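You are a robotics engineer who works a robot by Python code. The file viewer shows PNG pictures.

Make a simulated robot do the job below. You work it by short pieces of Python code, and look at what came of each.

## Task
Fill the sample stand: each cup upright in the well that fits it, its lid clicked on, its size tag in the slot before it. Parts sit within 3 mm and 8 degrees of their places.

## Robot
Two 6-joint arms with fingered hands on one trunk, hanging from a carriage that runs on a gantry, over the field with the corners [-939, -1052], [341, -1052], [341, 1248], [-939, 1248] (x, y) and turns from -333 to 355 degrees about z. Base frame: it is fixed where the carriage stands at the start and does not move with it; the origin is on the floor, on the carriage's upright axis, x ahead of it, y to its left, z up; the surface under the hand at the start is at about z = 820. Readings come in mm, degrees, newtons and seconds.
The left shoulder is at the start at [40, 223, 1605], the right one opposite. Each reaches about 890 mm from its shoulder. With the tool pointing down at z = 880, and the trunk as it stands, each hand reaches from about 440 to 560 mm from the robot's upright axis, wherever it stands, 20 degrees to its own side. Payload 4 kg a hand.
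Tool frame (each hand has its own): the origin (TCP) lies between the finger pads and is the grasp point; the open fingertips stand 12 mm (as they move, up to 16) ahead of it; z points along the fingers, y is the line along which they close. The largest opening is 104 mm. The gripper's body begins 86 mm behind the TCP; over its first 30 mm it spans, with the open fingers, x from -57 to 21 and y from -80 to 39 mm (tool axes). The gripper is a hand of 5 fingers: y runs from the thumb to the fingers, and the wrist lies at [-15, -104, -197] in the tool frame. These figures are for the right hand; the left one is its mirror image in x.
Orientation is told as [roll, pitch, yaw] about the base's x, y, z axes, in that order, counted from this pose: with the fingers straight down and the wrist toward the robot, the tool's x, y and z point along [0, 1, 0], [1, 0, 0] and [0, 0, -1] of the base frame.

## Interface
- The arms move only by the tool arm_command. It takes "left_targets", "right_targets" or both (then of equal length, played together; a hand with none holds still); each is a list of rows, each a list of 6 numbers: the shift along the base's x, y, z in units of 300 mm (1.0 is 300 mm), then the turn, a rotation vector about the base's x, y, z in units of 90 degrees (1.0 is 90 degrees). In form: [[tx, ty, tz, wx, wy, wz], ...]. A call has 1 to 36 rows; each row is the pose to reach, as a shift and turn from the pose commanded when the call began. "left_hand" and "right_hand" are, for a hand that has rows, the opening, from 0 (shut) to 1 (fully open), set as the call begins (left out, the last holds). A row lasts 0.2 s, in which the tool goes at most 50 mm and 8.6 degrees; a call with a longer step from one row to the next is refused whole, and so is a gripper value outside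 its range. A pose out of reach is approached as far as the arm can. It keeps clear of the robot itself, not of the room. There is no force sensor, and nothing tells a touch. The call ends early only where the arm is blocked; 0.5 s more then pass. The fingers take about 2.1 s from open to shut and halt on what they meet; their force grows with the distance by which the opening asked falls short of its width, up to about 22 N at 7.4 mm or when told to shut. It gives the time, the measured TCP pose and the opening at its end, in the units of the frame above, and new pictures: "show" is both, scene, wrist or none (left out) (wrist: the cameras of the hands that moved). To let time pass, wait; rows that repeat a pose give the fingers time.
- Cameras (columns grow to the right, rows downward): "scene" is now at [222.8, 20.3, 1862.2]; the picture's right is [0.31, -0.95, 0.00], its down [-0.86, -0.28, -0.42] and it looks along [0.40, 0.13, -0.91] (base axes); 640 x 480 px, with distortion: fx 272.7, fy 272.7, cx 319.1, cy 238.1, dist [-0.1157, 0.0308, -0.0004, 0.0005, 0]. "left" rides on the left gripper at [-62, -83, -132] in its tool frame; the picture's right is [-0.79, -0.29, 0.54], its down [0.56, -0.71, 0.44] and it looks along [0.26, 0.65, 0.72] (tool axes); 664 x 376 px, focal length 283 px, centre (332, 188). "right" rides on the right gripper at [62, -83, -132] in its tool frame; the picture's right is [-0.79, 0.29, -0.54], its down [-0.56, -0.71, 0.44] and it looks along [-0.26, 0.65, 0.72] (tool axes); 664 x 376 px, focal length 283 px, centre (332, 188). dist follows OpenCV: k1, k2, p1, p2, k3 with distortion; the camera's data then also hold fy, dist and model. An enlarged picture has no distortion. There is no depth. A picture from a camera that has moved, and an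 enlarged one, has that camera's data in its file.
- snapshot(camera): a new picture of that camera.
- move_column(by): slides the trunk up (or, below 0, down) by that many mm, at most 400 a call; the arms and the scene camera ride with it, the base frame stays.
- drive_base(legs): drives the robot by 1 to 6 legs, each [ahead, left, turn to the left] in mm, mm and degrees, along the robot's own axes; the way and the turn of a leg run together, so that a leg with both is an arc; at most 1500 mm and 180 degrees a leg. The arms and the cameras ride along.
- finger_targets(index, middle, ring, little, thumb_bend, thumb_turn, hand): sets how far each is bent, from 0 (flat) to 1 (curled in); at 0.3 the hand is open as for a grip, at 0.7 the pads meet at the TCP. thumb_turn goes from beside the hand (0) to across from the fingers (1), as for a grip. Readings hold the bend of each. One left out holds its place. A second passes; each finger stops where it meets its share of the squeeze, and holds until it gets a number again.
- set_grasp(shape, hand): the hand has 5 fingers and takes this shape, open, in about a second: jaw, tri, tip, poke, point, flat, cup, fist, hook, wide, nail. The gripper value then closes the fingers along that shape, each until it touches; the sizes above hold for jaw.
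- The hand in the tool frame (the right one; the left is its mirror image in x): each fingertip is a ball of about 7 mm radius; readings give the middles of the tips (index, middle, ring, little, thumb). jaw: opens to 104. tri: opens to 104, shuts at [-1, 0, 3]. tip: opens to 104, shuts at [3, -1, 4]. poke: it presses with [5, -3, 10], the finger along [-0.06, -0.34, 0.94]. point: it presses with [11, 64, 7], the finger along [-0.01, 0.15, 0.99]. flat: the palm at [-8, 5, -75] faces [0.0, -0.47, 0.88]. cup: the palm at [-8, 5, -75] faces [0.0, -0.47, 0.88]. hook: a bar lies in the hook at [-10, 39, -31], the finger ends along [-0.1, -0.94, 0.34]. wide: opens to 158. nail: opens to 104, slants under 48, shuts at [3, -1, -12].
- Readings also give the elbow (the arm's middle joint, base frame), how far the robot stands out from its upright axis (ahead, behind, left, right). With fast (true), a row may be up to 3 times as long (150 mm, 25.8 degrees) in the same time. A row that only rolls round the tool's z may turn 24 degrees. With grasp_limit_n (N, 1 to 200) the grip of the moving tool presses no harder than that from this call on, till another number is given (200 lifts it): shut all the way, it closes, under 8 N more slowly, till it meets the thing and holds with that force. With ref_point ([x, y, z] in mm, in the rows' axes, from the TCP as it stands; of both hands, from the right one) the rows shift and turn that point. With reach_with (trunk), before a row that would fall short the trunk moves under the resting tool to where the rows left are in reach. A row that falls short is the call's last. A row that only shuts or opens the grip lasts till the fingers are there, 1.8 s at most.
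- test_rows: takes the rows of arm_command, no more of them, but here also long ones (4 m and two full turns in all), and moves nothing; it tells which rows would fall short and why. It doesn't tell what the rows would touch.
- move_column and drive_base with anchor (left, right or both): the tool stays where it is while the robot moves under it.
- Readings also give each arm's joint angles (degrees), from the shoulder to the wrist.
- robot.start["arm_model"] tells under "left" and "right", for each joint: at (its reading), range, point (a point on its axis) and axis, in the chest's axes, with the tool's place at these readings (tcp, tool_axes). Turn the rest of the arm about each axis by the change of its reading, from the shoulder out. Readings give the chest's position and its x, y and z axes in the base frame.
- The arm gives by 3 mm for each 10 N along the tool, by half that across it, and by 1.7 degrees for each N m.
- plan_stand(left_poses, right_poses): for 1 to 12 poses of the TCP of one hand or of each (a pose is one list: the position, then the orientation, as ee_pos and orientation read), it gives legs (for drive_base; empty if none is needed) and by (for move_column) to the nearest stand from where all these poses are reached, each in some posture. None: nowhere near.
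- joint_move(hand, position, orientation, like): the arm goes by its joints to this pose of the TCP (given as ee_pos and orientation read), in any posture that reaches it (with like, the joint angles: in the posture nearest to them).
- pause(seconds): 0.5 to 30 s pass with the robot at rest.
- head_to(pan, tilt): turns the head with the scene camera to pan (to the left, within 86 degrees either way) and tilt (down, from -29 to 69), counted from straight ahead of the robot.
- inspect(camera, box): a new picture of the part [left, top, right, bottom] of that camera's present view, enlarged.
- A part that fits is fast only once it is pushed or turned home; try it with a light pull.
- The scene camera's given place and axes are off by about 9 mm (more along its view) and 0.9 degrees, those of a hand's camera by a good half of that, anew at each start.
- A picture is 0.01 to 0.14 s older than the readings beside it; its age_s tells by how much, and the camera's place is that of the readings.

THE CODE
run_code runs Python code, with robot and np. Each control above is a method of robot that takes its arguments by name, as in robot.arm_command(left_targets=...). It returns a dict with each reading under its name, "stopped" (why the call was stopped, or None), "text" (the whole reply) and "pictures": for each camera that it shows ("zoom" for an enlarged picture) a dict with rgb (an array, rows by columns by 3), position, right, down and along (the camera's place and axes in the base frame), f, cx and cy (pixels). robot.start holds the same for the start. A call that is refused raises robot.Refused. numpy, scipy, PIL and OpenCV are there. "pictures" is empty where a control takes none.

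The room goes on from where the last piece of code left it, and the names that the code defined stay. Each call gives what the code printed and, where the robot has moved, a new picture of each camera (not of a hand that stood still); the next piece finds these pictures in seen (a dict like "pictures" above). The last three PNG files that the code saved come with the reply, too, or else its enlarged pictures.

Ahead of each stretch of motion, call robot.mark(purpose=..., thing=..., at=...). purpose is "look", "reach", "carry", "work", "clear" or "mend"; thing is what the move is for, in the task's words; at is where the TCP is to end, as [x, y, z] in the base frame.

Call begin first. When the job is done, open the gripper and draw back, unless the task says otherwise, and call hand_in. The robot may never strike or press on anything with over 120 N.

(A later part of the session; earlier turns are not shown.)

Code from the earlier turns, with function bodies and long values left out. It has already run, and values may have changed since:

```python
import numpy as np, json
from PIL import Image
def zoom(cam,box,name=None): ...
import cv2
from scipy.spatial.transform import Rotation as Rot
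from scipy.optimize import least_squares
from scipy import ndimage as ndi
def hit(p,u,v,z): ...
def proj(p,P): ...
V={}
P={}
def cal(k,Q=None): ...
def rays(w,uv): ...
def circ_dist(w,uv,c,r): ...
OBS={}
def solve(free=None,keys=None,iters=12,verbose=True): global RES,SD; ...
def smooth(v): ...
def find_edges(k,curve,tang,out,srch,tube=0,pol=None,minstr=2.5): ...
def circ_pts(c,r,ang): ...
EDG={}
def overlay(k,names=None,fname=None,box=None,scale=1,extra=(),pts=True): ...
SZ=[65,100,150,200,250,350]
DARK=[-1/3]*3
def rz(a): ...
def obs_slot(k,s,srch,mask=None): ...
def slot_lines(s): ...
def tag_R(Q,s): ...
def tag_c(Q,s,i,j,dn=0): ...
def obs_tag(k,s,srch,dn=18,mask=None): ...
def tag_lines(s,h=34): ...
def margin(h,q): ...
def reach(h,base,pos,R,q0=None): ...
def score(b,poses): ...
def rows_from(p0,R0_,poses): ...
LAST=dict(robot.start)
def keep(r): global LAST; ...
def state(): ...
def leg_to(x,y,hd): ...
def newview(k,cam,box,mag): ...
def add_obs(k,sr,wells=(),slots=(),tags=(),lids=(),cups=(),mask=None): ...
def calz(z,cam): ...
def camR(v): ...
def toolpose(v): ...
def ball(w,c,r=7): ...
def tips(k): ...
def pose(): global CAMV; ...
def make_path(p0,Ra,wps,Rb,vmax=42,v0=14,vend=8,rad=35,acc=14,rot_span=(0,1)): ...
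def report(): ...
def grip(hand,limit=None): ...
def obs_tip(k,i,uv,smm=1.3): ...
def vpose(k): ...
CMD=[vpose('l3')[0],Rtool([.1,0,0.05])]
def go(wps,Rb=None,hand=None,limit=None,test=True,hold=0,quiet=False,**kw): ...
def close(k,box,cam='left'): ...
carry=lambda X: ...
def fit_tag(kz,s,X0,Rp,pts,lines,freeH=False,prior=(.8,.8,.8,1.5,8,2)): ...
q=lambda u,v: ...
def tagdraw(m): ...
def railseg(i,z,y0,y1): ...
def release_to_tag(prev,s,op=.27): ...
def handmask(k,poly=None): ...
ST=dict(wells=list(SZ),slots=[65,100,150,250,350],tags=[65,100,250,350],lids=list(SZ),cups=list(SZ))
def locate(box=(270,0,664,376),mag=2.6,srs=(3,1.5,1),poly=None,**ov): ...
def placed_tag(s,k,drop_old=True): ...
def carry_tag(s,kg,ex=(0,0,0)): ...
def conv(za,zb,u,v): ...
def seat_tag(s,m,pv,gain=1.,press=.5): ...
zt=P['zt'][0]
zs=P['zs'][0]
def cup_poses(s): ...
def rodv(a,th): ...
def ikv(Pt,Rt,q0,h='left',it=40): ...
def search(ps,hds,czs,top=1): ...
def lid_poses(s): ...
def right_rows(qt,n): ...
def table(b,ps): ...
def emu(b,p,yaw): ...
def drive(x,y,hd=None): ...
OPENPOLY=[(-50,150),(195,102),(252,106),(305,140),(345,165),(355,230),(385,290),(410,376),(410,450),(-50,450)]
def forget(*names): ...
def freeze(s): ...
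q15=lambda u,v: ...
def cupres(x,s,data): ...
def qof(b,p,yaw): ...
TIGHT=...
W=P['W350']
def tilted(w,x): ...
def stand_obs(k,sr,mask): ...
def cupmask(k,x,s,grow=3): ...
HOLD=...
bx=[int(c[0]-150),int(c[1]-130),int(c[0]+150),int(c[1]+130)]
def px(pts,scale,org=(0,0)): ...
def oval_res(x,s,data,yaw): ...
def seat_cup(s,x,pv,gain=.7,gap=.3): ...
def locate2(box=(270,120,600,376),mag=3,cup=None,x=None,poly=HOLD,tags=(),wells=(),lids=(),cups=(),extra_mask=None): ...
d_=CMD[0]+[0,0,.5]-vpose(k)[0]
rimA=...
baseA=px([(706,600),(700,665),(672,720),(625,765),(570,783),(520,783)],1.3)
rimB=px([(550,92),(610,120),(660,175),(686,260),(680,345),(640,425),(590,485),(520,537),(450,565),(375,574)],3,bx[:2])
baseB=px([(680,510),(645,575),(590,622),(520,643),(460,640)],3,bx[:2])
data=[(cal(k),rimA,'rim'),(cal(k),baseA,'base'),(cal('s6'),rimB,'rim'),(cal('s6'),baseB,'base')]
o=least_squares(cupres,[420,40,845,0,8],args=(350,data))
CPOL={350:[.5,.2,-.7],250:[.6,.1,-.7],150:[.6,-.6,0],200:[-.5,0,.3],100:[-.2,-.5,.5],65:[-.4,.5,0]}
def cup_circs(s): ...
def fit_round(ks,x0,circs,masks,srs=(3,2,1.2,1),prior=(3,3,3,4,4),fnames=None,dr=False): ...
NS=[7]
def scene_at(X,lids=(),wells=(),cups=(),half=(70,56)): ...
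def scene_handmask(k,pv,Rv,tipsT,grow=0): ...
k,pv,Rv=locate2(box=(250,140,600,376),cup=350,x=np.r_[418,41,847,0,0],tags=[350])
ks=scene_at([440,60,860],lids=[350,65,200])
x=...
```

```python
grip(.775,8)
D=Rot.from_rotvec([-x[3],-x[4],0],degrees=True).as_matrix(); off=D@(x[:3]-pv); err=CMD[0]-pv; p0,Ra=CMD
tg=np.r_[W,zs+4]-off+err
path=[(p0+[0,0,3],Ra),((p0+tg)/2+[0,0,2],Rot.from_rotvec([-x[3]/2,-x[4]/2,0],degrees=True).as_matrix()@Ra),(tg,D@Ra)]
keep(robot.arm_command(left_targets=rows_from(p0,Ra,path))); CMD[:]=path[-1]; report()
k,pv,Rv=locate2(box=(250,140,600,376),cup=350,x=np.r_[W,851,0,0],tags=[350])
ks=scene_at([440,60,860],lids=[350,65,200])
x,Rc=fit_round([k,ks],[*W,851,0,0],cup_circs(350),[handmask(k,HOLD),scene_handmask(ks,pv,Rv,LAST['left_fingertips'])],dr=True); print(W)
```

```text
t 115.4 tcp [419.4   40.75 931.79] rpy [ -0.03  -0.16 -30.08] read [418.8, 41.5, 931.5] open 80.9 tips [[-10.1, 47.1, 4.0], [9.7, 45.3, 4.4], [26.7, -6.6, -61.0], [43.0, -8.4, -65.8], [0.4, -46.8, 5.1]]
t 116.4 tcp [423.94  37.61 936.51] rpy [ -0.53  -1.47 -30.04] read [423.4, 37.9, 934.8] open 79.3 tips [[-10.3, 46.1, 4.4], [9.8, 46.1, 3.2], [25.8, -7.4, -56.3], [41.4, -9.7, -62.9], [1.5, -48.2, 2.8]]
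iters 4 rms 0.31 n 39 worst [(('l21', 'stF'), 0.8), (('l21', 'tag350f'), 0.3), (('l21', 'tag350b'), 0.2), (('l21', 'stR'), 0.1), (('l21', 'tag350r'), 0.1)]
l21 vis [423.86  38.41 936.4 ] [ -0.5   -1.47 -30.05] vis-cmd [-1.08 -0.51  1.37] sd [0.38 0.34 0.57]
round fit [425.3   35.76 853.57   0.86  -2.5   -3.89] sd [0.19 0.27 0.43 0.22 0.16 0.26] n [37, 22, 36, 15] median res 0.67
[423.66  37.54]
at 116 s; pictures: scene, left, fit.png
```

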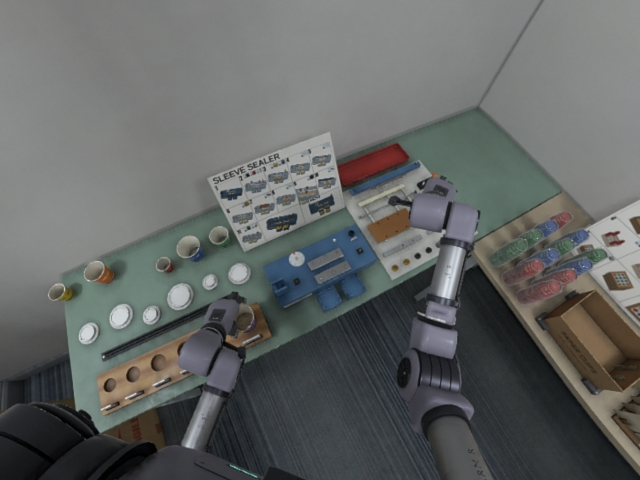

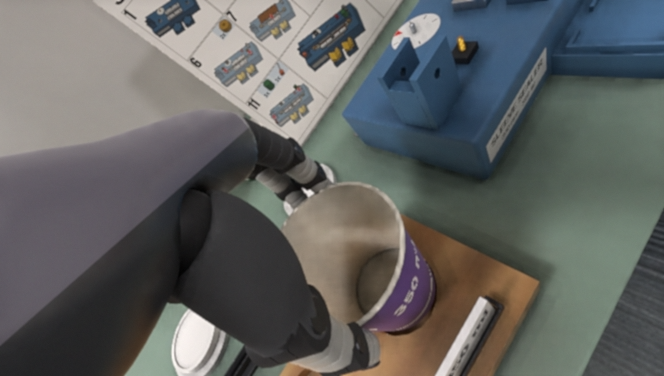

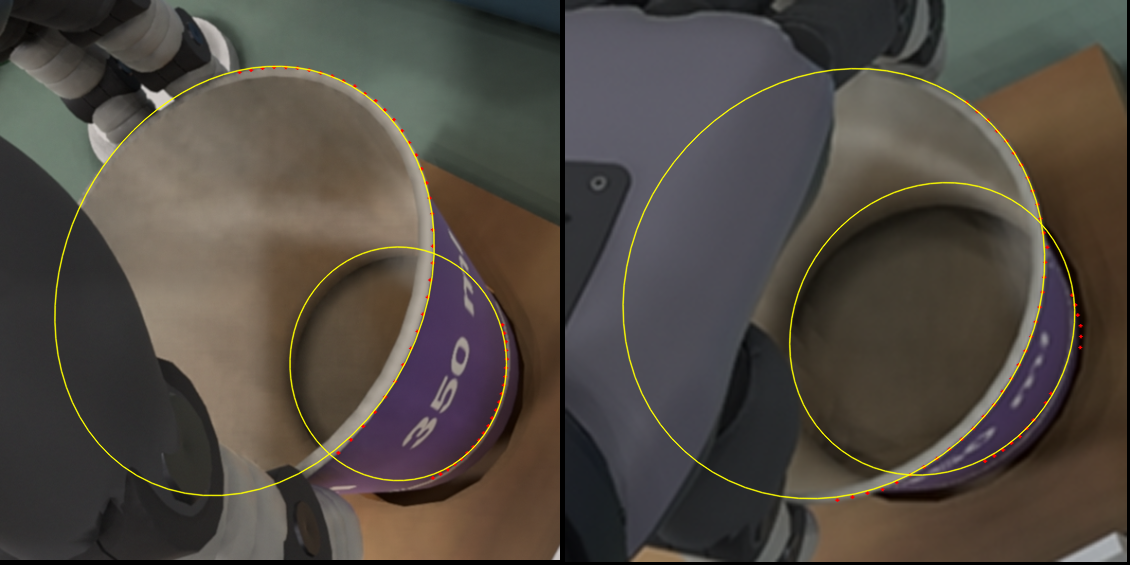

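```python
_fe=find_edges
def find_edges(k,curve,tang,out,srch,tube=0,pol=None,minstr=2.5):
    if not isinstance(pol,str): return _fe(k,curve,tang,out,srch,tube,pol,minstr)
    w=cal(k); im=smooth(V[k]); p=proj(w,curve); t=proj(w,curve+tang*.1)-p; t/=np.linalg.norm(t,axis=1)[:,None]; n=np.c_[-t[:,1],t[:,0]]
    sc=np.median(w['f']/((curve-w['position'])@w['along'])); S=max(3,srch*sc); hw=max(5,int(1.1*sc*2)); s=np.arange(-S-hw/2,S+hw/2+.01,.5); prof=0
    for dt in(-1.5,0,1.5):
        qq=p[:,None]+n[:,None]*s[None,:,None]+t[:,None]*dt
        prof=prof+cv2.remap(im,qq[...,0].astype(np.float32),qq[...,1].astype(np.float32),cv2.INTER_LINEAR,borderMode=cv2.BORDER_REPLICATE).mean(2)/3
    prof=ndi.gaussian_filter1d(prof,max(1,.3*sc),axis=1)*(1 if pol=='ridge' else -1)
    G=np.minimum(prof[:,hw:-hw]-prof[:,:-2*hw],prof[:,hw:-hw]-prof[:,2*hw:]).clip(0); s=s[hw:-hw]; pm=prof[:,hw:-hw]
    i=np.argmax(G*np.exp(-.5*(s/(1.2*S))**2),1); a=np.arange(len(i)); e=p+n*s[i][:,None]; H,W_=im.shape[:2]
    return e,(G[a,i]>max(minstr,4))&(i>0)&(i<len(s)-1)&(e[:,0]>4)&(e[:,0]<W_-5)&(e[:,1]>4)&(e[:,1]<H-5)
def wall_r(s,h): return P[f'Cb{s}'][0]+(P[f'Cr{s}'][0]-.3-P[f'Cb{s}'][0])*h/P[f'Ch{s}'][0]
C0={s:P[f'C{s}'].copy() for s in SZ}; C0[350]=np.array([771.68,341.96]); STR={}
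for s,kk in{350:['l0','r0','l2','l4'],250:['l0','r0','l5','l15','l12'],150:['l1','r0','l10'],200:['l0','l2','l3','l6'],65:['l0','l4','l5','r0'],100:['l8','s1']}.items():
    hs=[]
    for k_ in kk:
        w=cal(k_); h=P[f'Ch{s}'][0]*.1
        X,T,U=circ_pts(np.r_[C0[s],zt+h],wall_r(s,h),np.radians(np.arange(0,360,5.))); vd=X-w['position']; kp=(U*vd).sum(1)/np.linalg.norm(vd,axis=1)<-.35
        if kp.sum()<3: continue
        e,ok=find_edges(k_,X[kp],T[kp],U[kp],2,0,'valley' if s==100 else 'ridge'); mk=handmask(k_)
        if mk: ok&=mk(e)
        if ok.sum()<4: continue
        o=least_squares(lambda y:circ_dist(w,e[ok],np.r_[C0[s],zt+y[0]],wall_r(s,y[0]))[0]/.2,[h],loss='cauchy'); hs.append(round(float(o.x[0]),1))
    STR[s]=float(np.median(hs)); print(s,hs,'h/H',round(STR[s]/P[f'Ch{s}'][0],3))
def cup_circs(s): return [(P[f'Cr{s}'][0],P[f'Ch{s}'][0],1.3,DARK,None),(wall_r(s,STR[s]),STR[s],0,'valley' if s==100 else 'ridge',(-1,-.2))]
x,Rc=fit_round(['l20','s7'],[418,41,847,0,0],cup_circs(350),[handmask('l20',HOLD),scene_handmask('s7',*vpose('l20'),V['l20']['state']['left_fingertips'])],dr=True)
x,Rc=fit_round([k,ks],[*W,851,0,0],cup_circs(350),[handmask(k,HOLD),scene_handmask(ks,pv,Rv,LAST['left_fingertips'])],dr=True); print(W)
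```

```text
350 [13.0] h/H 0.143
250 [11.2, 11.1] h/H 0.145
150 [9.1, 9.4] h/H 0.142
200 [10.4] h/H 0.142
65 [6.3, 6.6, 6.3, 5.5] h/H 0.137
100 [7.6] h/H 0.141
round fit [416.79  41.   847.63   1.27   1.31  -0.36] sd [0.12 0.19 0.35 0.17 0.14 0.21] n [34, 20, 34] median res 0.15
round fit [422.73  35.96 853.31   0.89  -0.92  -3.7 ] sd [0.13 0.22 0.36 0.21 0.15 0.23] n [36, 19, 36, 10] median res 0.38
[423.66  37.54]
at 116 s; pictures: fit.png
```

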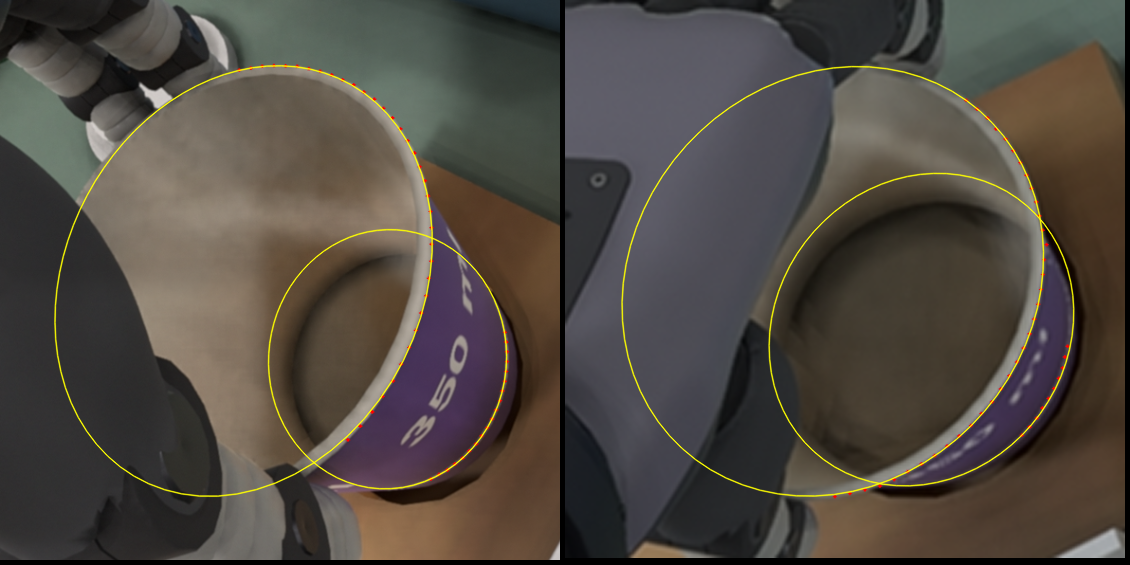

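```python
seat_cup(350,x,pv,gain=.6,gap=.8)
z=zoom('left',[255,155,475,365],'o1.png')
```

```text
cmd [426.68  41.26 916.12] [ -1.04  -1.61 -29.97]
t 118.1 tcp [425.96  41.93 917.57] rpy [ -1.03  -1.46 -30.14] read [425.6, 42.3, 916.2] open 78.1 tips [[-9.6, 45.3, 4.4], [9.8, 46.1, 3.2], [25.8, -7.4, -56.3], [41.4, -9.7, -62.9], [-0.5, -48.2, 3.4]]
at 118 s; pictures: scene, left, o1.png
```

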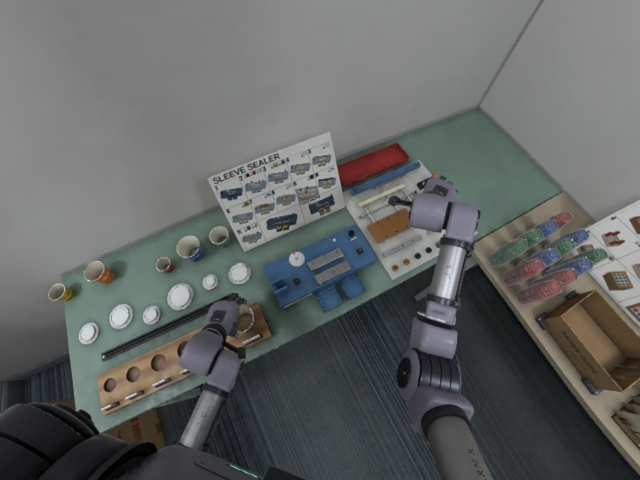

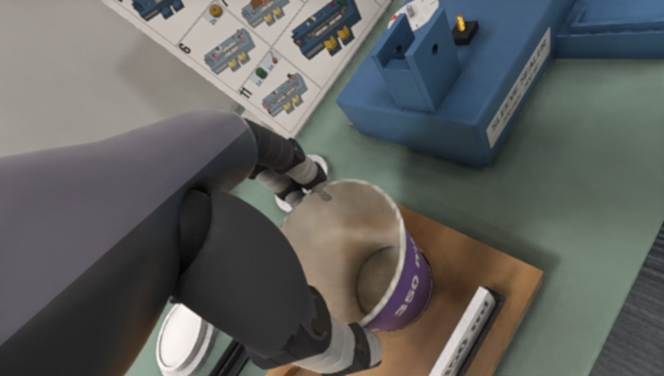

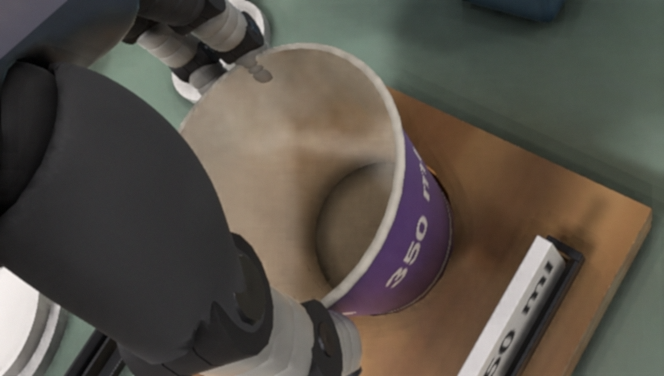

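```python
p=CMD[0].copy()
robot.mark(purpose='clear',thing='350 ml cup',at=[float(p[0]),float(p[1]),955.])
grip(1.,8)
s=250; C=P[f'C{s}']; zg=zt+P[f'Ch{s}'][0]-6
robot.mark(purpose='reach',thing='250 ml cup',at=[float(C[0]),float(C[1]),float(zg)])
go([[p[0],p[1],958],[C[0]-8,C[1]-2,950],[C[0],C[1],zg+32]],[0,0,-20],rad=[14,18],v0=12,rot_span=(.15,.85))
ST['cups']=[65,100,150,200,250]
k,pv,Rv=locate(box=(270,0,664,376),poly=TIGHT,wells=[],cups=[250,150],lids=[200,65])
ks=scene_at([440,60,860],lids=[350,65,200])
x,Rc=fit_round([ks],[*W,zs-13.9,0,0],cup_circs(350),[None],prior=(1,1,.5,2,2)); print(W,zs-13.9)
```

```text
t 118.8 tcp [425.96  41.93 917.57] rpy [ -1.03  -1.46 -30.13] read [425.6, 42.2, 916.3] open 102.6 tips [[-11.2, 56.0, 4.1], [9.5, 58.9, 3.8], [25.3, -6.8, -56.1], [42.1, -9.6, -62.0], [0.5, -58.3, 1.1]]
12 rows; cmd [736.53 122.68 924.36] [  0.   0. -20.]
t 121.6 tcp [735.41 122.49 926.81] rpy [ -0.3    0.12 -20.25] read [735.8, 121.9, 926.4] open 97.5 tips [[-12.0, 58.1, 3.0], [9.5, 58.9, 3.8], [25.3, -6.8, -56.1], [42.1, -9.6, -62.0], [0.5, -58.3, 1.1]]
iters 5 rms 0.87 n 68 worst [(('l22', 'base250'), 2.2), (('l22', 'base150'), 1.8), (('l22', 'rim250'), 0.4), (('l22', 'rim150'), 0.3)]
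l22 vis [735.76 122.12 925.93] [ -0.36   0.24 -20.24] vis-cmd [-0.77 -0.56  1.57] vis-read [-0.04  0.22 -0.47] sd [0.23 0.25 0.24]
round fit [423.63  38.21 833.75  -0.28  -0.06   0.  ] sd [0.6  0.74 0.49 0.46 0.36 0.01] n [90] median res 0.07
[423.66  37.54] 833.6352753110581
at 123 s; pictures: scene, left, fit.png
```

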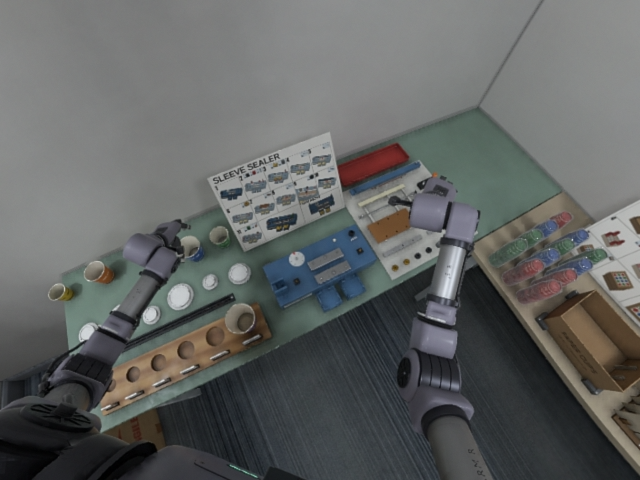

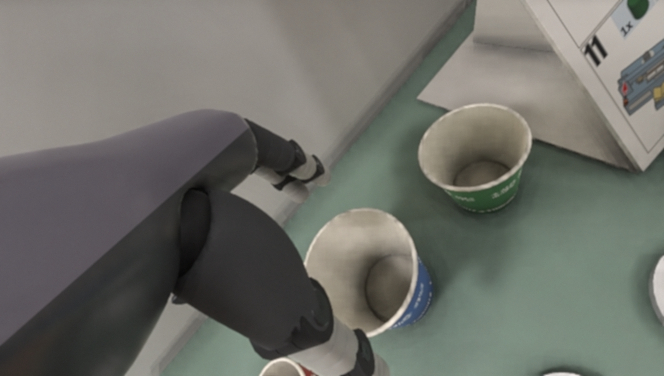

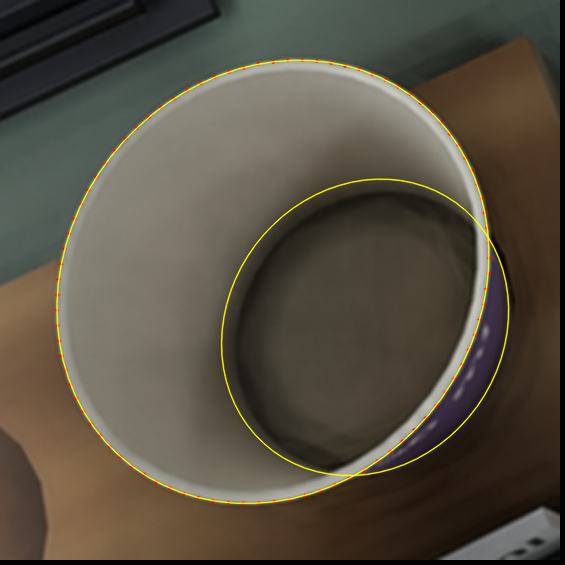

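```python
RIM={350:x[:3]+Rc[:,2]*P['Ch350'][0]}
def take_cup(s,pv,sq=9):
    C=P[f'C{s}']; zg=zt+P[f'Ch{s}'][0]-6; err=CMD[0]-pv
    go([np.r_[C,zg]+err],None,vmax=12,v0=8,vend=5)
    grip((2*(P[f'Cr{s}'][0]+1.3)-sq)/104,8); return zg,err
def carry_cup(s,zg,yaw,via=(),up=0,ex=(0,0,0),**kw):
    W=P[f'W{s}']; p=CMD[0].copy(); hv=np.r_[W,zs+6+(zg-zt)]-ex; zc=zg+52+up
    robot.mark(purpose='carry',thing=f'{s} ml cup',at=[float(W[0]),float(W[1]),float(zg+12.5)])
    go([[p[0],p[1],zc]]+[[*v,zc] for v in via]+[[hv[0],hv[1],zc],hv],[0,0,yaw],rad=[32]+[70]*len(via)+[17],v0=7,vmax=38,rot_span=(.12,.85))
    k,pv,Rv=locate2(box=(250,100,640,376),cup=s,x=np.r_[W,853,0,0],**kw)
    ks=scene_at([440,W[1],860],lids=SZ)
    x,Rc=fit_round([k,ks],[*pv[:2],pv[2]-(zg-zt),0,0],cup_circs(s),[handmask(k,HOLD),scene_handmask(ks,pv,Rv,LAST['left_fingertips'])],dr=True); print('well',W,zs)
    return k,ks,pv,x
zg,err=take_cup(250,pv)
forget('rim250','base250'); freeze(250); ST['cups']=[65,100,150,200]
k,ks,pv,x=carry_cup(250,zg,-15,tags=[350],lids=[200,65])
```

```text
4 rows; cmd [737.31 123.24 890.79] [  0.   0. -20.]
t 125.6 tcp [735.15 122.42 891.8 ] rpy [ -0.27   0.22 -20.14] read [736.5, 122.3, 890.8] open 97.5 tips [[-12.0, 58.1, 3.0], [9.5, 58.9, 3.8], [25.3, -6.8, -56.1], [42.1, -9.6, -62.0], [0.5, -58.3, 1.1]]
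t 127.1 tcp [735.09 122.7  892.12] rpy [ -0.21   0.18 -20.14] read [736.4, 122.5, 891.1] open 67.8 tips [[-10.4, 44.1, 4.1], [9.9, 42.9, 3.9], [27.1, -7.3, -60.5], [42.3, -9.8, -66.0], [0.1, -41.1, 2.4]]
13 rows; cmd [424.38 145.51 924.68] [  0.   0. -15.]
t 130.3 tcp [425.   144.77 926.49] rpy [ -0.09   0.29 -15.1 ] read [423.9, 145.4, 924.9] open 67.8 tips [[-9.9, 44.6, 2.9], [10.2, 44.3, 3.8], [25.7, -8.2, -56.6], [42.2, -9.1, -62.9], [0.6, -41.6, 3.3]]
iters 5 rms 1.15 n 123 worst [(('l23', 'tag350f'), 2.0), (('l23', 'stF'), 1.7), (('l23', 'tag350b'), 1.7), (('l23', 'tag350r'), 1.7), (('l23', 'lidtop65'), 1.0)]
l23 vis [424.77 145.1  924.93] [ -0.02   0.26 -15.  ] vis-cmd [ 0.39 -0.41  0.25] sd [0.32 0.28 0.14]
round fit [426.36 139.99 858.66  -5.91  -1.54   2.5 ] sd [0.31 0.29 0.75 0.46 0.28 0.47] n [15, 23, 21, 22] median res 0.76
well [424.38 145.51] 847.5352753110581
at 130 s; pictures: scene, left, fit.png
```

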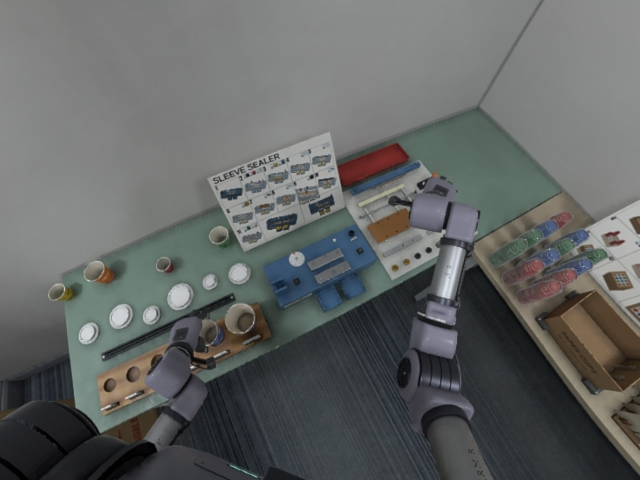

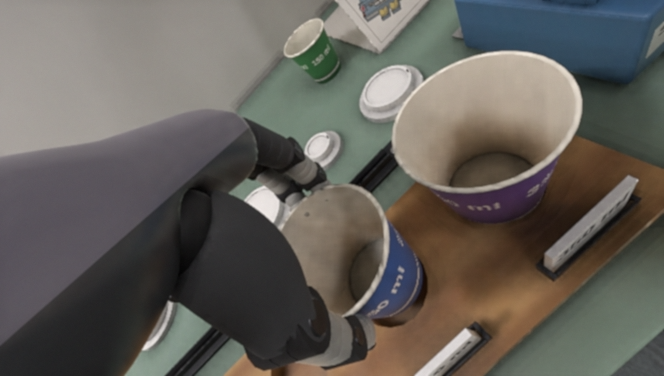

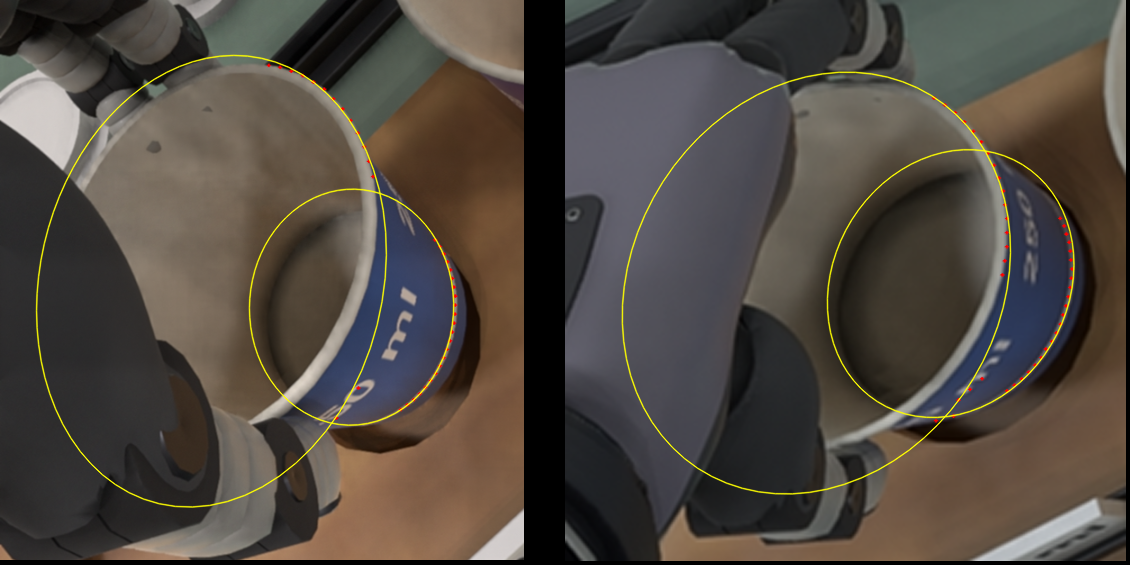

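```python
def pair(k,ks,X,hw_mm=62,size=760,extra=(),names=()):
    ims=[];info=[]
    for kk in(k,ks):
        w=cal(kk); c=proj(w,X)[0]; hw=int(hw_mm*w['f']/((X-w['position'])@w['along'])); H_,W_=V[kk]['rgb'].shape[:2]
        b=[int(np.clip(c[0]-hw,0,max(0,W_-2*hw))),int(np.clip(c[1]-hw,0,max(0,H_-2*hw)))]; b+=[b[0]+2*hw,b[1]+2*hw]; sc=size/(2*hw)
        im=overlay(kk,list(names),None,box=b,scale=sc,extra=extra,pts=False); cv=np.zeros((size,size,3),np.uint8); im=im[:size,:size]; cv[:im.shape[0],:im.shape[1]]=im; ims.append(cv); info.append((sc,np.array(b[:2])))
    Image.fromarray(np.hstack(ims)).save('fit.png')
    return (lambda pts:px(pts,*info[0])),(lambda pts:px(np.array(pts,float)-[size,0],*info[1]))
print({q_[1]:np.round(np.mean(RES[q_]),2) for q_ in RES if q_[0]==ks and len(RES[q_])>8} and '')
pa,pb=pair(k,ks,np.r_[P['W250'],895],names=['well250'])
```

```text
at 130 s; pictures: fit.png
```

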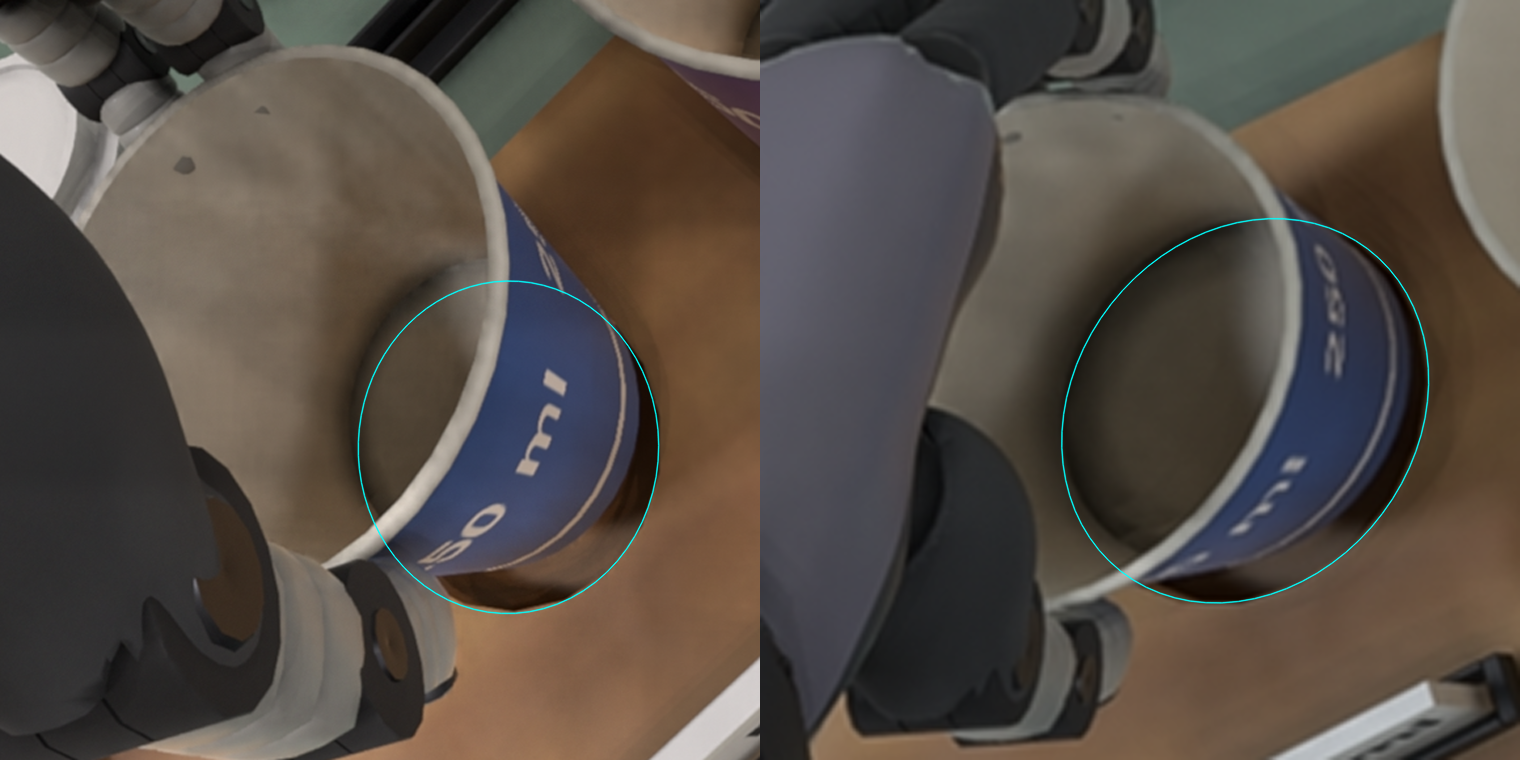

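```python
def manual_cup(s,k,ks,pa,pb,A,B,x0,yaw):
    data=[(cal(k),pa(v),n) for n,v in A.items()]+[(cal(ks),pb(v),n) for n,v in B.items()]; H=P[f'Ch{s}'][0]
    def res(x):
        out=[]
        for w,uv,n in data:
            ww,R=tilted(w,x)
            if n=='rim':
                d=rays(ww,uv); X=ww['position']+d*((H-ww['position'][2])/d[:,2])[:,None]; a=np.arctan2(X[:,1],X[:,0])-np.radians(yaw)
                out.append((circ_dist(ww,uv,np.array([0,0,H]),P[f'Cr{s}'][0]+x[5]-x[6]*np.cos(2*a))[0]-1.3)/.6)
            elif n=='stripe': out.append(circ_dist(ww,uv,np.array([0,0,STR[s]]),wall_r(s,STR[s])+x[5]*.14)[0]/.25)
            else: out.append(circ_dist(ww,uv,np.zeros(3),P[f'Cb{s}'][0])[0]/.35)
        return np.r_[np.concatenate(out),x[6]/1.5]
    o=least_squares(res,np.r_[x0[:5],-2,0],loss='soft_l1'); print('manual',o.x,'sd',np.sqrt(np.diag(np.linalg.inv(o.jac.T@o.jac))),'\nres',o.fun.round(1)); return o.x
x=manual_cup(250,k,ks,pa,pb,dict(rim=[(72,218),(100,180),(240,66),(330,45),(400,62),(460,110),(497,180),(509,270),(498,360),(467,440),(425,505),(380,549)],stripe=[(617,335),(624,400),(614,460),(590,505),(555,540),(510,563)],base=[(639,400),(633,465),(607,511),(570,545)]),
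 dict(rim=[(1010,101),(1110,92),(1190,110),(1250,155),(1290,215),(1302,300),(1288,400),(1245,485),(1190,548),(1120,588),(1055,612)],stripe=[(1375,280),(1394,345),(1387,415),(1355,475),(1305,528),(1250,560)],base=[(1405,325),(1410,390),(1390,460),(1345,515)]),[426,141,854,-3,0],-15)
print(P['W250'],pv)
```

```text
manual [424.96 141.15 858.67  -1.68   0.48  -2.4    0.12] sd [0.37 0.35 1.13 1.17 0.31 0.92 0.73] 
res [ 1.  -0.5 -2.  -0.6  0.1  0.6  0.6  0.2  0.3  0.2  0.4  0.2  3.3  0.9  1.1  0.3 -0.7 -1.7  0.9  1.7  0.4 -0.5  1.7 -0.1  0.2 -0.1  0.3 -1.  -0.5 -0.3  0.4 -0.6  0.1
 -3.5 -1.8 -0.3 -1.9 -1.6 -0.4 -1.9 -0.2  1.8  1.   0.1]
[424.38 145.51] [424.77 145.1  924.93]
at 130 s; pictures: none, as the robot has not moved
```

```python
def manual_cup(s,k,ks,pa,pb,A,B,z0,yaw):
    data=[(cal(k),pa(v),n) for n,v in A.items()]+[(cal(ks),pb(v),n) for n,v in B.items()]; H=P[f'Ch{s}'][0]
    def res(x):
        out=[]
        for w,uv,n in data:
            ww,R=tilted(w,x)
            if n=='rim':
                d=rays(ww,uv); X=ww['position']+d*((H-ww['position'][2])/d[:,2])[:,None]; a=np.arctan2(X[:,1],X[:,0])-np.radians(yaw)
                out.append((circ_dist(ww,uv,np.array([0,0,H]),P[f'Cr{s}'][0]+x[5]-x[6]*np.cos(2*a))[0]-1.3)/.8)
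            elif n=='stripe': out.append(circ_dist(ww,uv,np.array([0,0,STR[s]]),wall_r(s,STR[s])+x[5]*.14)[0]/.3)
            else: out.append(circ_dist(ww,uv,np.zeros(3),P[f'Cb{s}'][0])[0]/.4)
        return np.r_[np.concatenate(out),x[6]/1.5,(x[2]-z0)/.5]
    o=least_squares(res,np.r_[P[f'W{s}'],z0,0,0,-2,0]); print('manual',o.x,'sd',np.sqrt(np.diag(np.linalg.inv(o.jac.T@o.jac))),'\nres',o.fun.round(1)); return o.x
A_=dict(rim=[(72,218),(100,180),(240,66),(330,45),(400,62),(460,110),(497,180),(509,270),(498,360),(467,440),(425,505),(380,549)],stripe=[(617,335),(624,400),(614,460),(590,505),(555,540),(510,563)],base=[(639,400),(633,465),(607,511),(570,545)])
B_=dict(rim=[(1010,101),(1110,92),(1190,110),(1250,155),(1290,215),(1302,300),(1288,400),(1245,485),(1190,548),(1120,588),(1055,612)],stripe=[(1375,280),(1394,345),(1387,415),(1355,475),(1305,528),(1250,560)],base=[(1405,325),(1410,390),(1390,460),(1345,515)])
x=manual_cup(250,k,ks,pa,pb,A_,B_,855.3,-15)
seat_cup(250,x,pv,gain=.7,gap=1.5)
z=zoom('left',[255,155,475,365],'o1.png')
```

```text
manual [425.54 141.4  856.32  -2.85   0.91  -1.33   0.78] sd [0.19 0.29 0.44 0.94 0.26 0.69 0.63] 
res [ 1.3  0.4 -0.4  0.4  0.6  0.6  0.5  0.2  0.2  0.1  0.1 -0.2  3.5  1.1  0.9 -0.1 -1.2 -2.1  1.   1.5  0.2 -0.6  0.5 -0.5 -0.2 -0.4 -0.1 -0.9 -0.3  0.1  0.7 -0.2  0.
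 -3.4 -1.6 -0.  -1.3 -1.1 -0.  -2.  -0.3  1.6  1.1  0.5  2. ]
cmd [422.46 147.23 903.57] [  2.09  -0.1  -15.  ]
t 131.8 tcp [421.32 149.24 902.37] rpy [  1.84  -0.08 -15.16] read [421.3, 147.8, 904.4] open 67.8 tips [[-9.9, 44.6, 2.9], [10.2, 44.3, 3.8], [25.7, -8.2, -56.6], [42.2, -9.1, -62.9], [0.6, -41.6, 3.3]]
at 132 s; pictures: scene, left, o1.png
```

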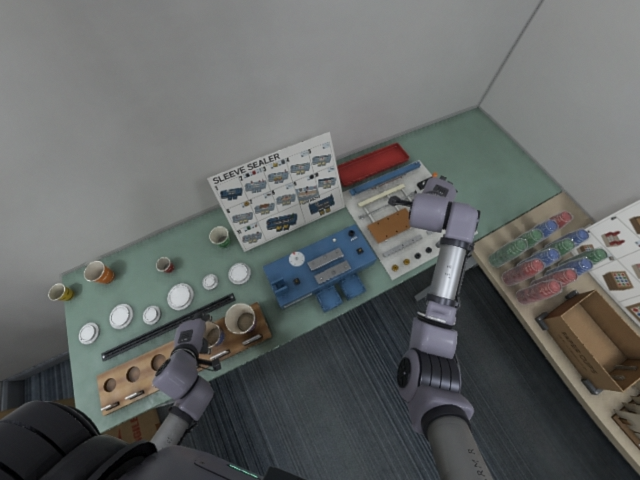

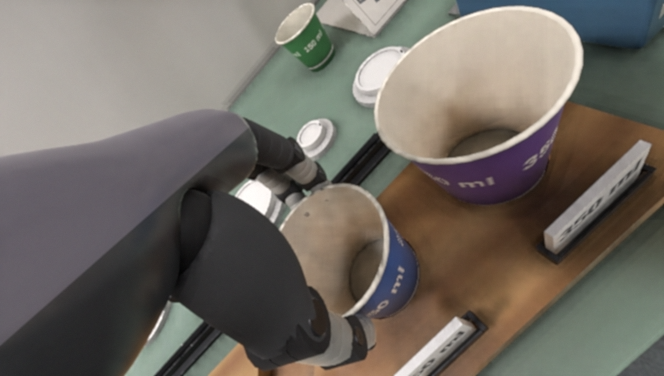

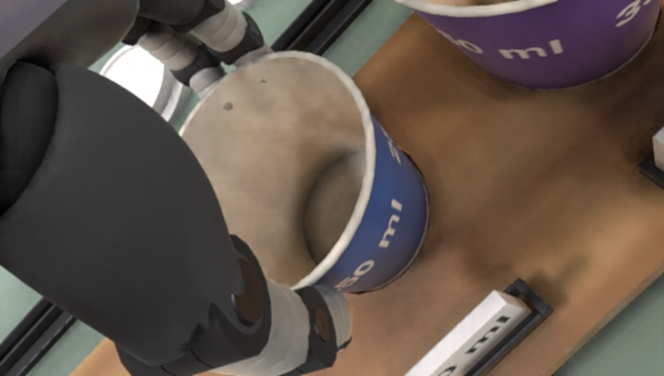

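```python
for b in[(22,155,-45.1)]:
    print('green',qof(b,(736.5,12.7,880),-8),'w150',qof(b,(426,339,893),-5),qof(b,(426,339,935),-5),'orange',qof(b,(804,460,888),5),qof(b,(804,460,888),15),'w200',qof(b,(425,246,900),-10),qof(b,(425,246,945),-10))
ws,w1=cal('s0'),cal('r0'); print('poster foot',hit(w1,1115,1170,zt),hit(w1,1288,768,zt))
p=CMD[0].copy()
robot.mark(purpose='clear',thing='250 ml cup',at=[float(p[0]),float(p[1]),950.])
grip(.9,8)
s=150; C=P[f'C{s}']; zg=zt+P[f'Ch{s}'][0]-6
robot.mark(purpose='reach',thing='150 ml cup',at=[float(C[0]),float(C[1]),float(zg)])
go([[p[0],p[1],952],[540,105,952]],[0,0,-8],rad=[22],v0=12,vend=16,rot_span=(.3,1))
drive(22,155)
ks=scene_at([440,120,860],lids=SZ)
x,Rc=fit_round([ks],[*P['W250'],zs-13.9,0,0],cup_circs(250)[:1],[None],prior=(1,1,.5,2,2)); print(P['W250'])
```

```text
green (array([ 30,   7,  36, -24, -37,  51]), 12) w150 (array([-52,  20, 107, -33, -37,  83]), 14) (array([-58,  25, 116, -30, -42,  84]), 8) orange (array([  9,  44,  35,  38, -25,  21]), 12) (array([  9,  42,  35,  22, -27,  42]), 12) w200 (array([-42,   6, 111, -28, -43,  56]), 24) (array([-44,   7, 121, -25, -50,  53]), 22)
poster foot [667.49 -43.92 821.22] [857.86 -43.34 821.22]
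t 133.3 tcp [421.43 149.47 902.39] rpy [  1.87  -0.08 -15.17] read [421.4, 148.1, 904.4] open 92.8 tips [[-10.1, 54.1, 4.2], [10.2, 54.8, 4.5], [25.7, -8.2, -56.6], [42.3, -9.7, -61.7], [-0.1, -55.1, 3.3]]
6 rows; cmd [540. 105. 952.] [ 0.  0. -8.]
t 135.0 tcp [539.31 104.84 953.27] rpy [-0.14  0.2  -7.93] read [539.6, 106.8, 953.1] open 92.3 tips [[-10.2, 52.8, 4.1], [10.4, 54.4, 4.2], [25.7, -8.2, -56.6], [42.3, -9.7, -61.7], [-0.1, -55.1, 3.3]]
t 136.5 L [512.0, 234.9, 952.5] [0.0, 0.1, -8.0] open 92.3 base [21.1, 159.0, -45.4] chest z 1482.3 q [-33.2, 18.9, 0.0, 116.1, -14.5, -58.0, 56.7]
round fit [423.51 146.04 833.64  -0.03   0.21   0.  ] sd [0.63 0.67 0.48 0.5  0.44 0.01] n [90] median res 0.07
[424.38 145.51]
at 137 s; pictures: scene, right, left, fit.png
```

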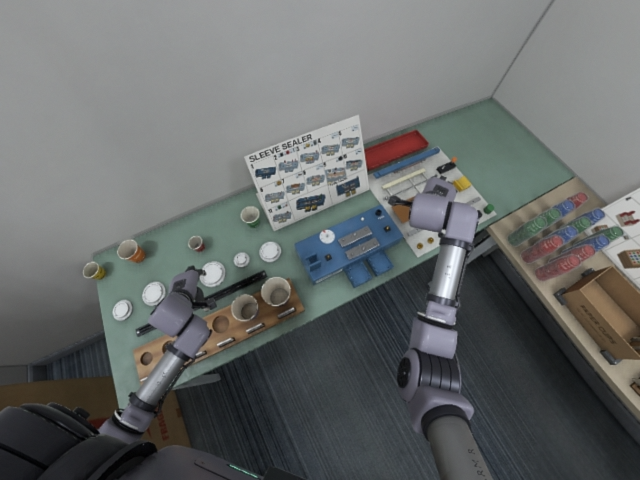

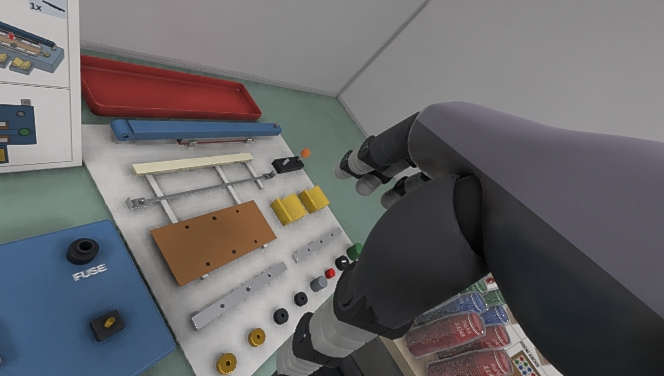

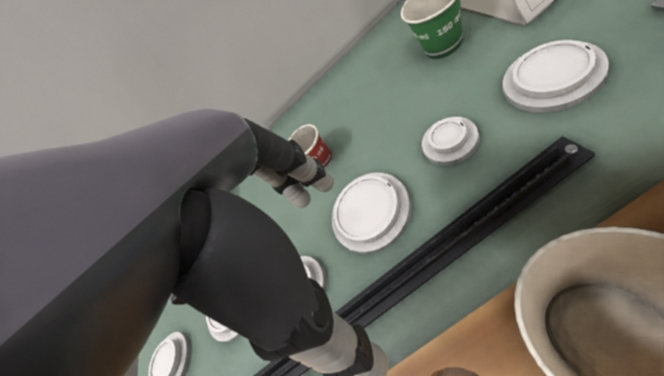

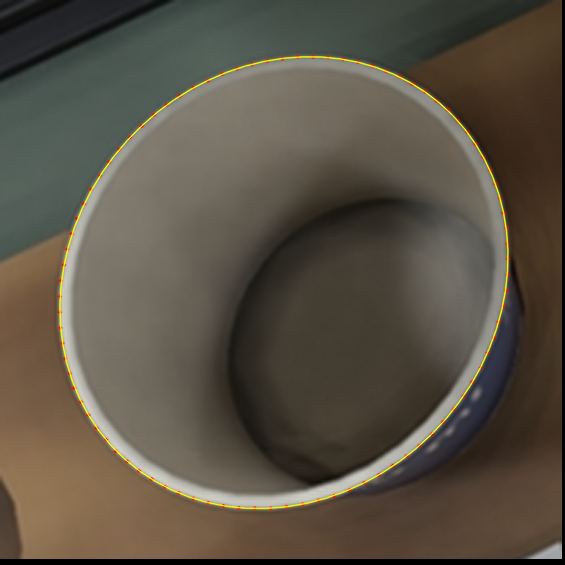

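```python
RIM[250]=x[:3]+Rc[:,2]*P['Ch250'][0]
k,pv,Rv=locate(poly=OPENPOLY,wells=[],lids=[350,65,200],cups=[150]); CMD[0]=pv-[0,0,.8]
go([[C[0],C[1],zg+48],[C[0],C[1],zg-.5]],[0,0,-8],rad=[24],vend=5,acc=12)
z=zoom('left',[255,155,475,365],'o1.png')
```

```text
iters 4 rms 0.6 n 274 worst [(('l24', 'lidbot65'), 1.3), (('l24', 'dome350'), 1.1), (('l24', 'dome65'), 1.0), (('l24', 'lidtop200'), 0.6), (('l24', 'dome200'), 0.4)]
l24 vis [512.69 234.3  953.4 ] [-0.08  0.14 -7.96] vis-cmd [0.29 1.2  2.  ] vis-read [ 0.69 -0.6   0.9 ] sd [0.27 0.29 0.27]
12 rows; cmd [736.53  12.69 879.74] [ 0.  0. -8.]
t 140.0 tcp [737.88  12.81 881.1 ] rpy [-0.21  0.05 -8.  ] read [736.6, 13.4, 880.5] open 92.3 tips [[-10.2, 52.8, 4.1], [10.4, 54.4, 4.2], [25.7, -8.2, -56.6], [42.3, -9.7, -61.7], [-0.1, -55.1, 3.3]]
at 140 s; pictures: scene, left, o1.png
```

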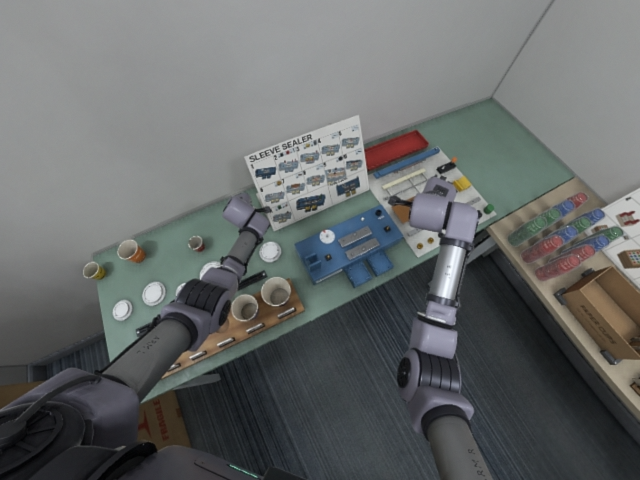

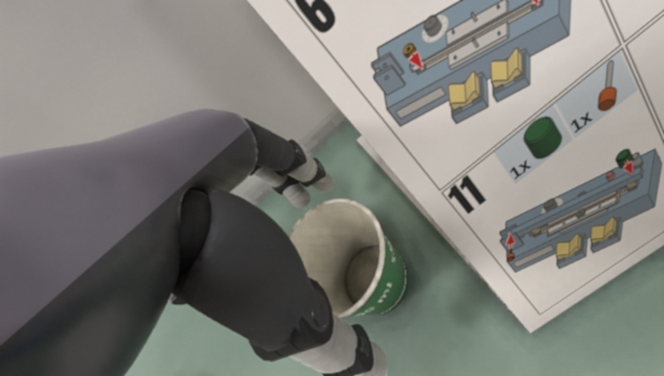

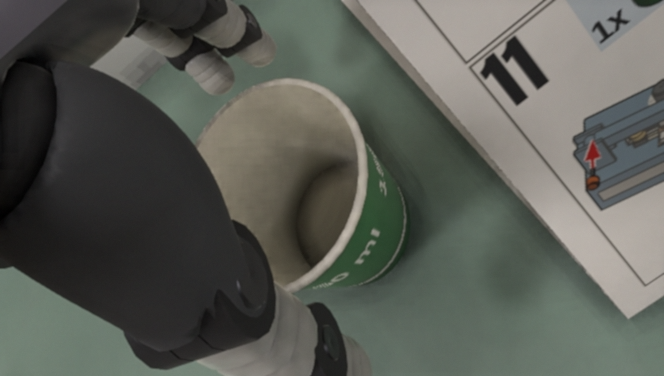

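```python
grip((2*(P['Cr150'][0]+1.3)-9.5)/104,8)
zg1=zoom('left',[285,180,445,340])
forget('rim150','base150'); freeze(150); ST['cups']=[65,100,200]
def carry_cup(s,zg,yaw,via=(),up=0,ex=(0,0,0),**kw):
    W=P[f'W{s}']; p=CMD[0].copy(); hv=np.r_[W,zs+5+(zg-zt)]-ex; zc=zg+52+up
    robot.mark(purpose='carry',thing=f'{s} ml cup',at=[float(W[0]),float(W[1]),float(zg+12.5)])
    go([[p[0],p[1],zc]]+[[*v,zc] for v in via]+[[hv[0],hv[1],zc],hv],[0,0,yaw],rad=[32]+[70]*len(via)+[17],v0=7,vmax=38,rot_span=(.12,.85))
    k,pv,Rv=locate2(box=(250,60,640,376),cup=s,x=np.r_[W,853,0,0],**kw)
    ks=scene_at([440,W[1],860],lids=SZ); z2=zoom('left',[285,180,445,340])
    Image.fromarray(np.hstack([zg1['rgb'][:,130:530],z2['rgb'][:,130:530]])).save('o1.png')
    pa,pb=pair(k,ks,np.r_[W,853+P[f'Ch{s}'][0]*.5],hw_mm=P[f'Ch{s}'][0]*.5+22,size=700,names=[f'well{s}'])
    return k,ks,pv,pa,pb
k,ks,pv,pa,pb=carry_cup(150,zg,-5,tags=[200],wells=[200,150],lids=[100,350])
```

```text
t 141.7 tcp [737.77  12.87 881.01] rpy [-0.19  0.06 -8.  ] read [736.5, 13.5, 880.4] open 55.0 tips [[-8.9, 36.2, 3.9], [10.2, 34.8, 4.2], [25.9, -7.8, -59.3], [41.7, -8.9, -65.1], [-0.1, -34.3, 2.9]]
16 rows; cmd [425.66 339.46 911.55] [ 0.  0. -5.]
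t 145.3 tcp [424.98 340.59 911.87] rpy [-0.17 -0.04 -4.97] read [424.5, 340.3, 911.5] open 56.7 tips [[-8.9, 36.2, 3.9], [9.5, 36.4, 3.8], [26.1, -7.6, -55.2], [41.8, -9.3, -62.7], [-0.6, -36.1, 2.9]]
iters 5 rms 0.66 n 211 worst [(('l25', 'tag200f'), 2.3), (('l25', 'tag200l'), 0.7), (('l25', 'tag200b'), 0.7), (('l25', 'lidtop100'), 0.6), (('l25', 'stF'), 0.6)]
l25 vis [425.07 340.49 911.44] [-0.1  -0.06 -4.95] vis-cmd [-0.59  1.04 -0.11] sd [0.2  0.19 0.11]
at 145 s; pictures: scene, left, o1.png, fit.png
```

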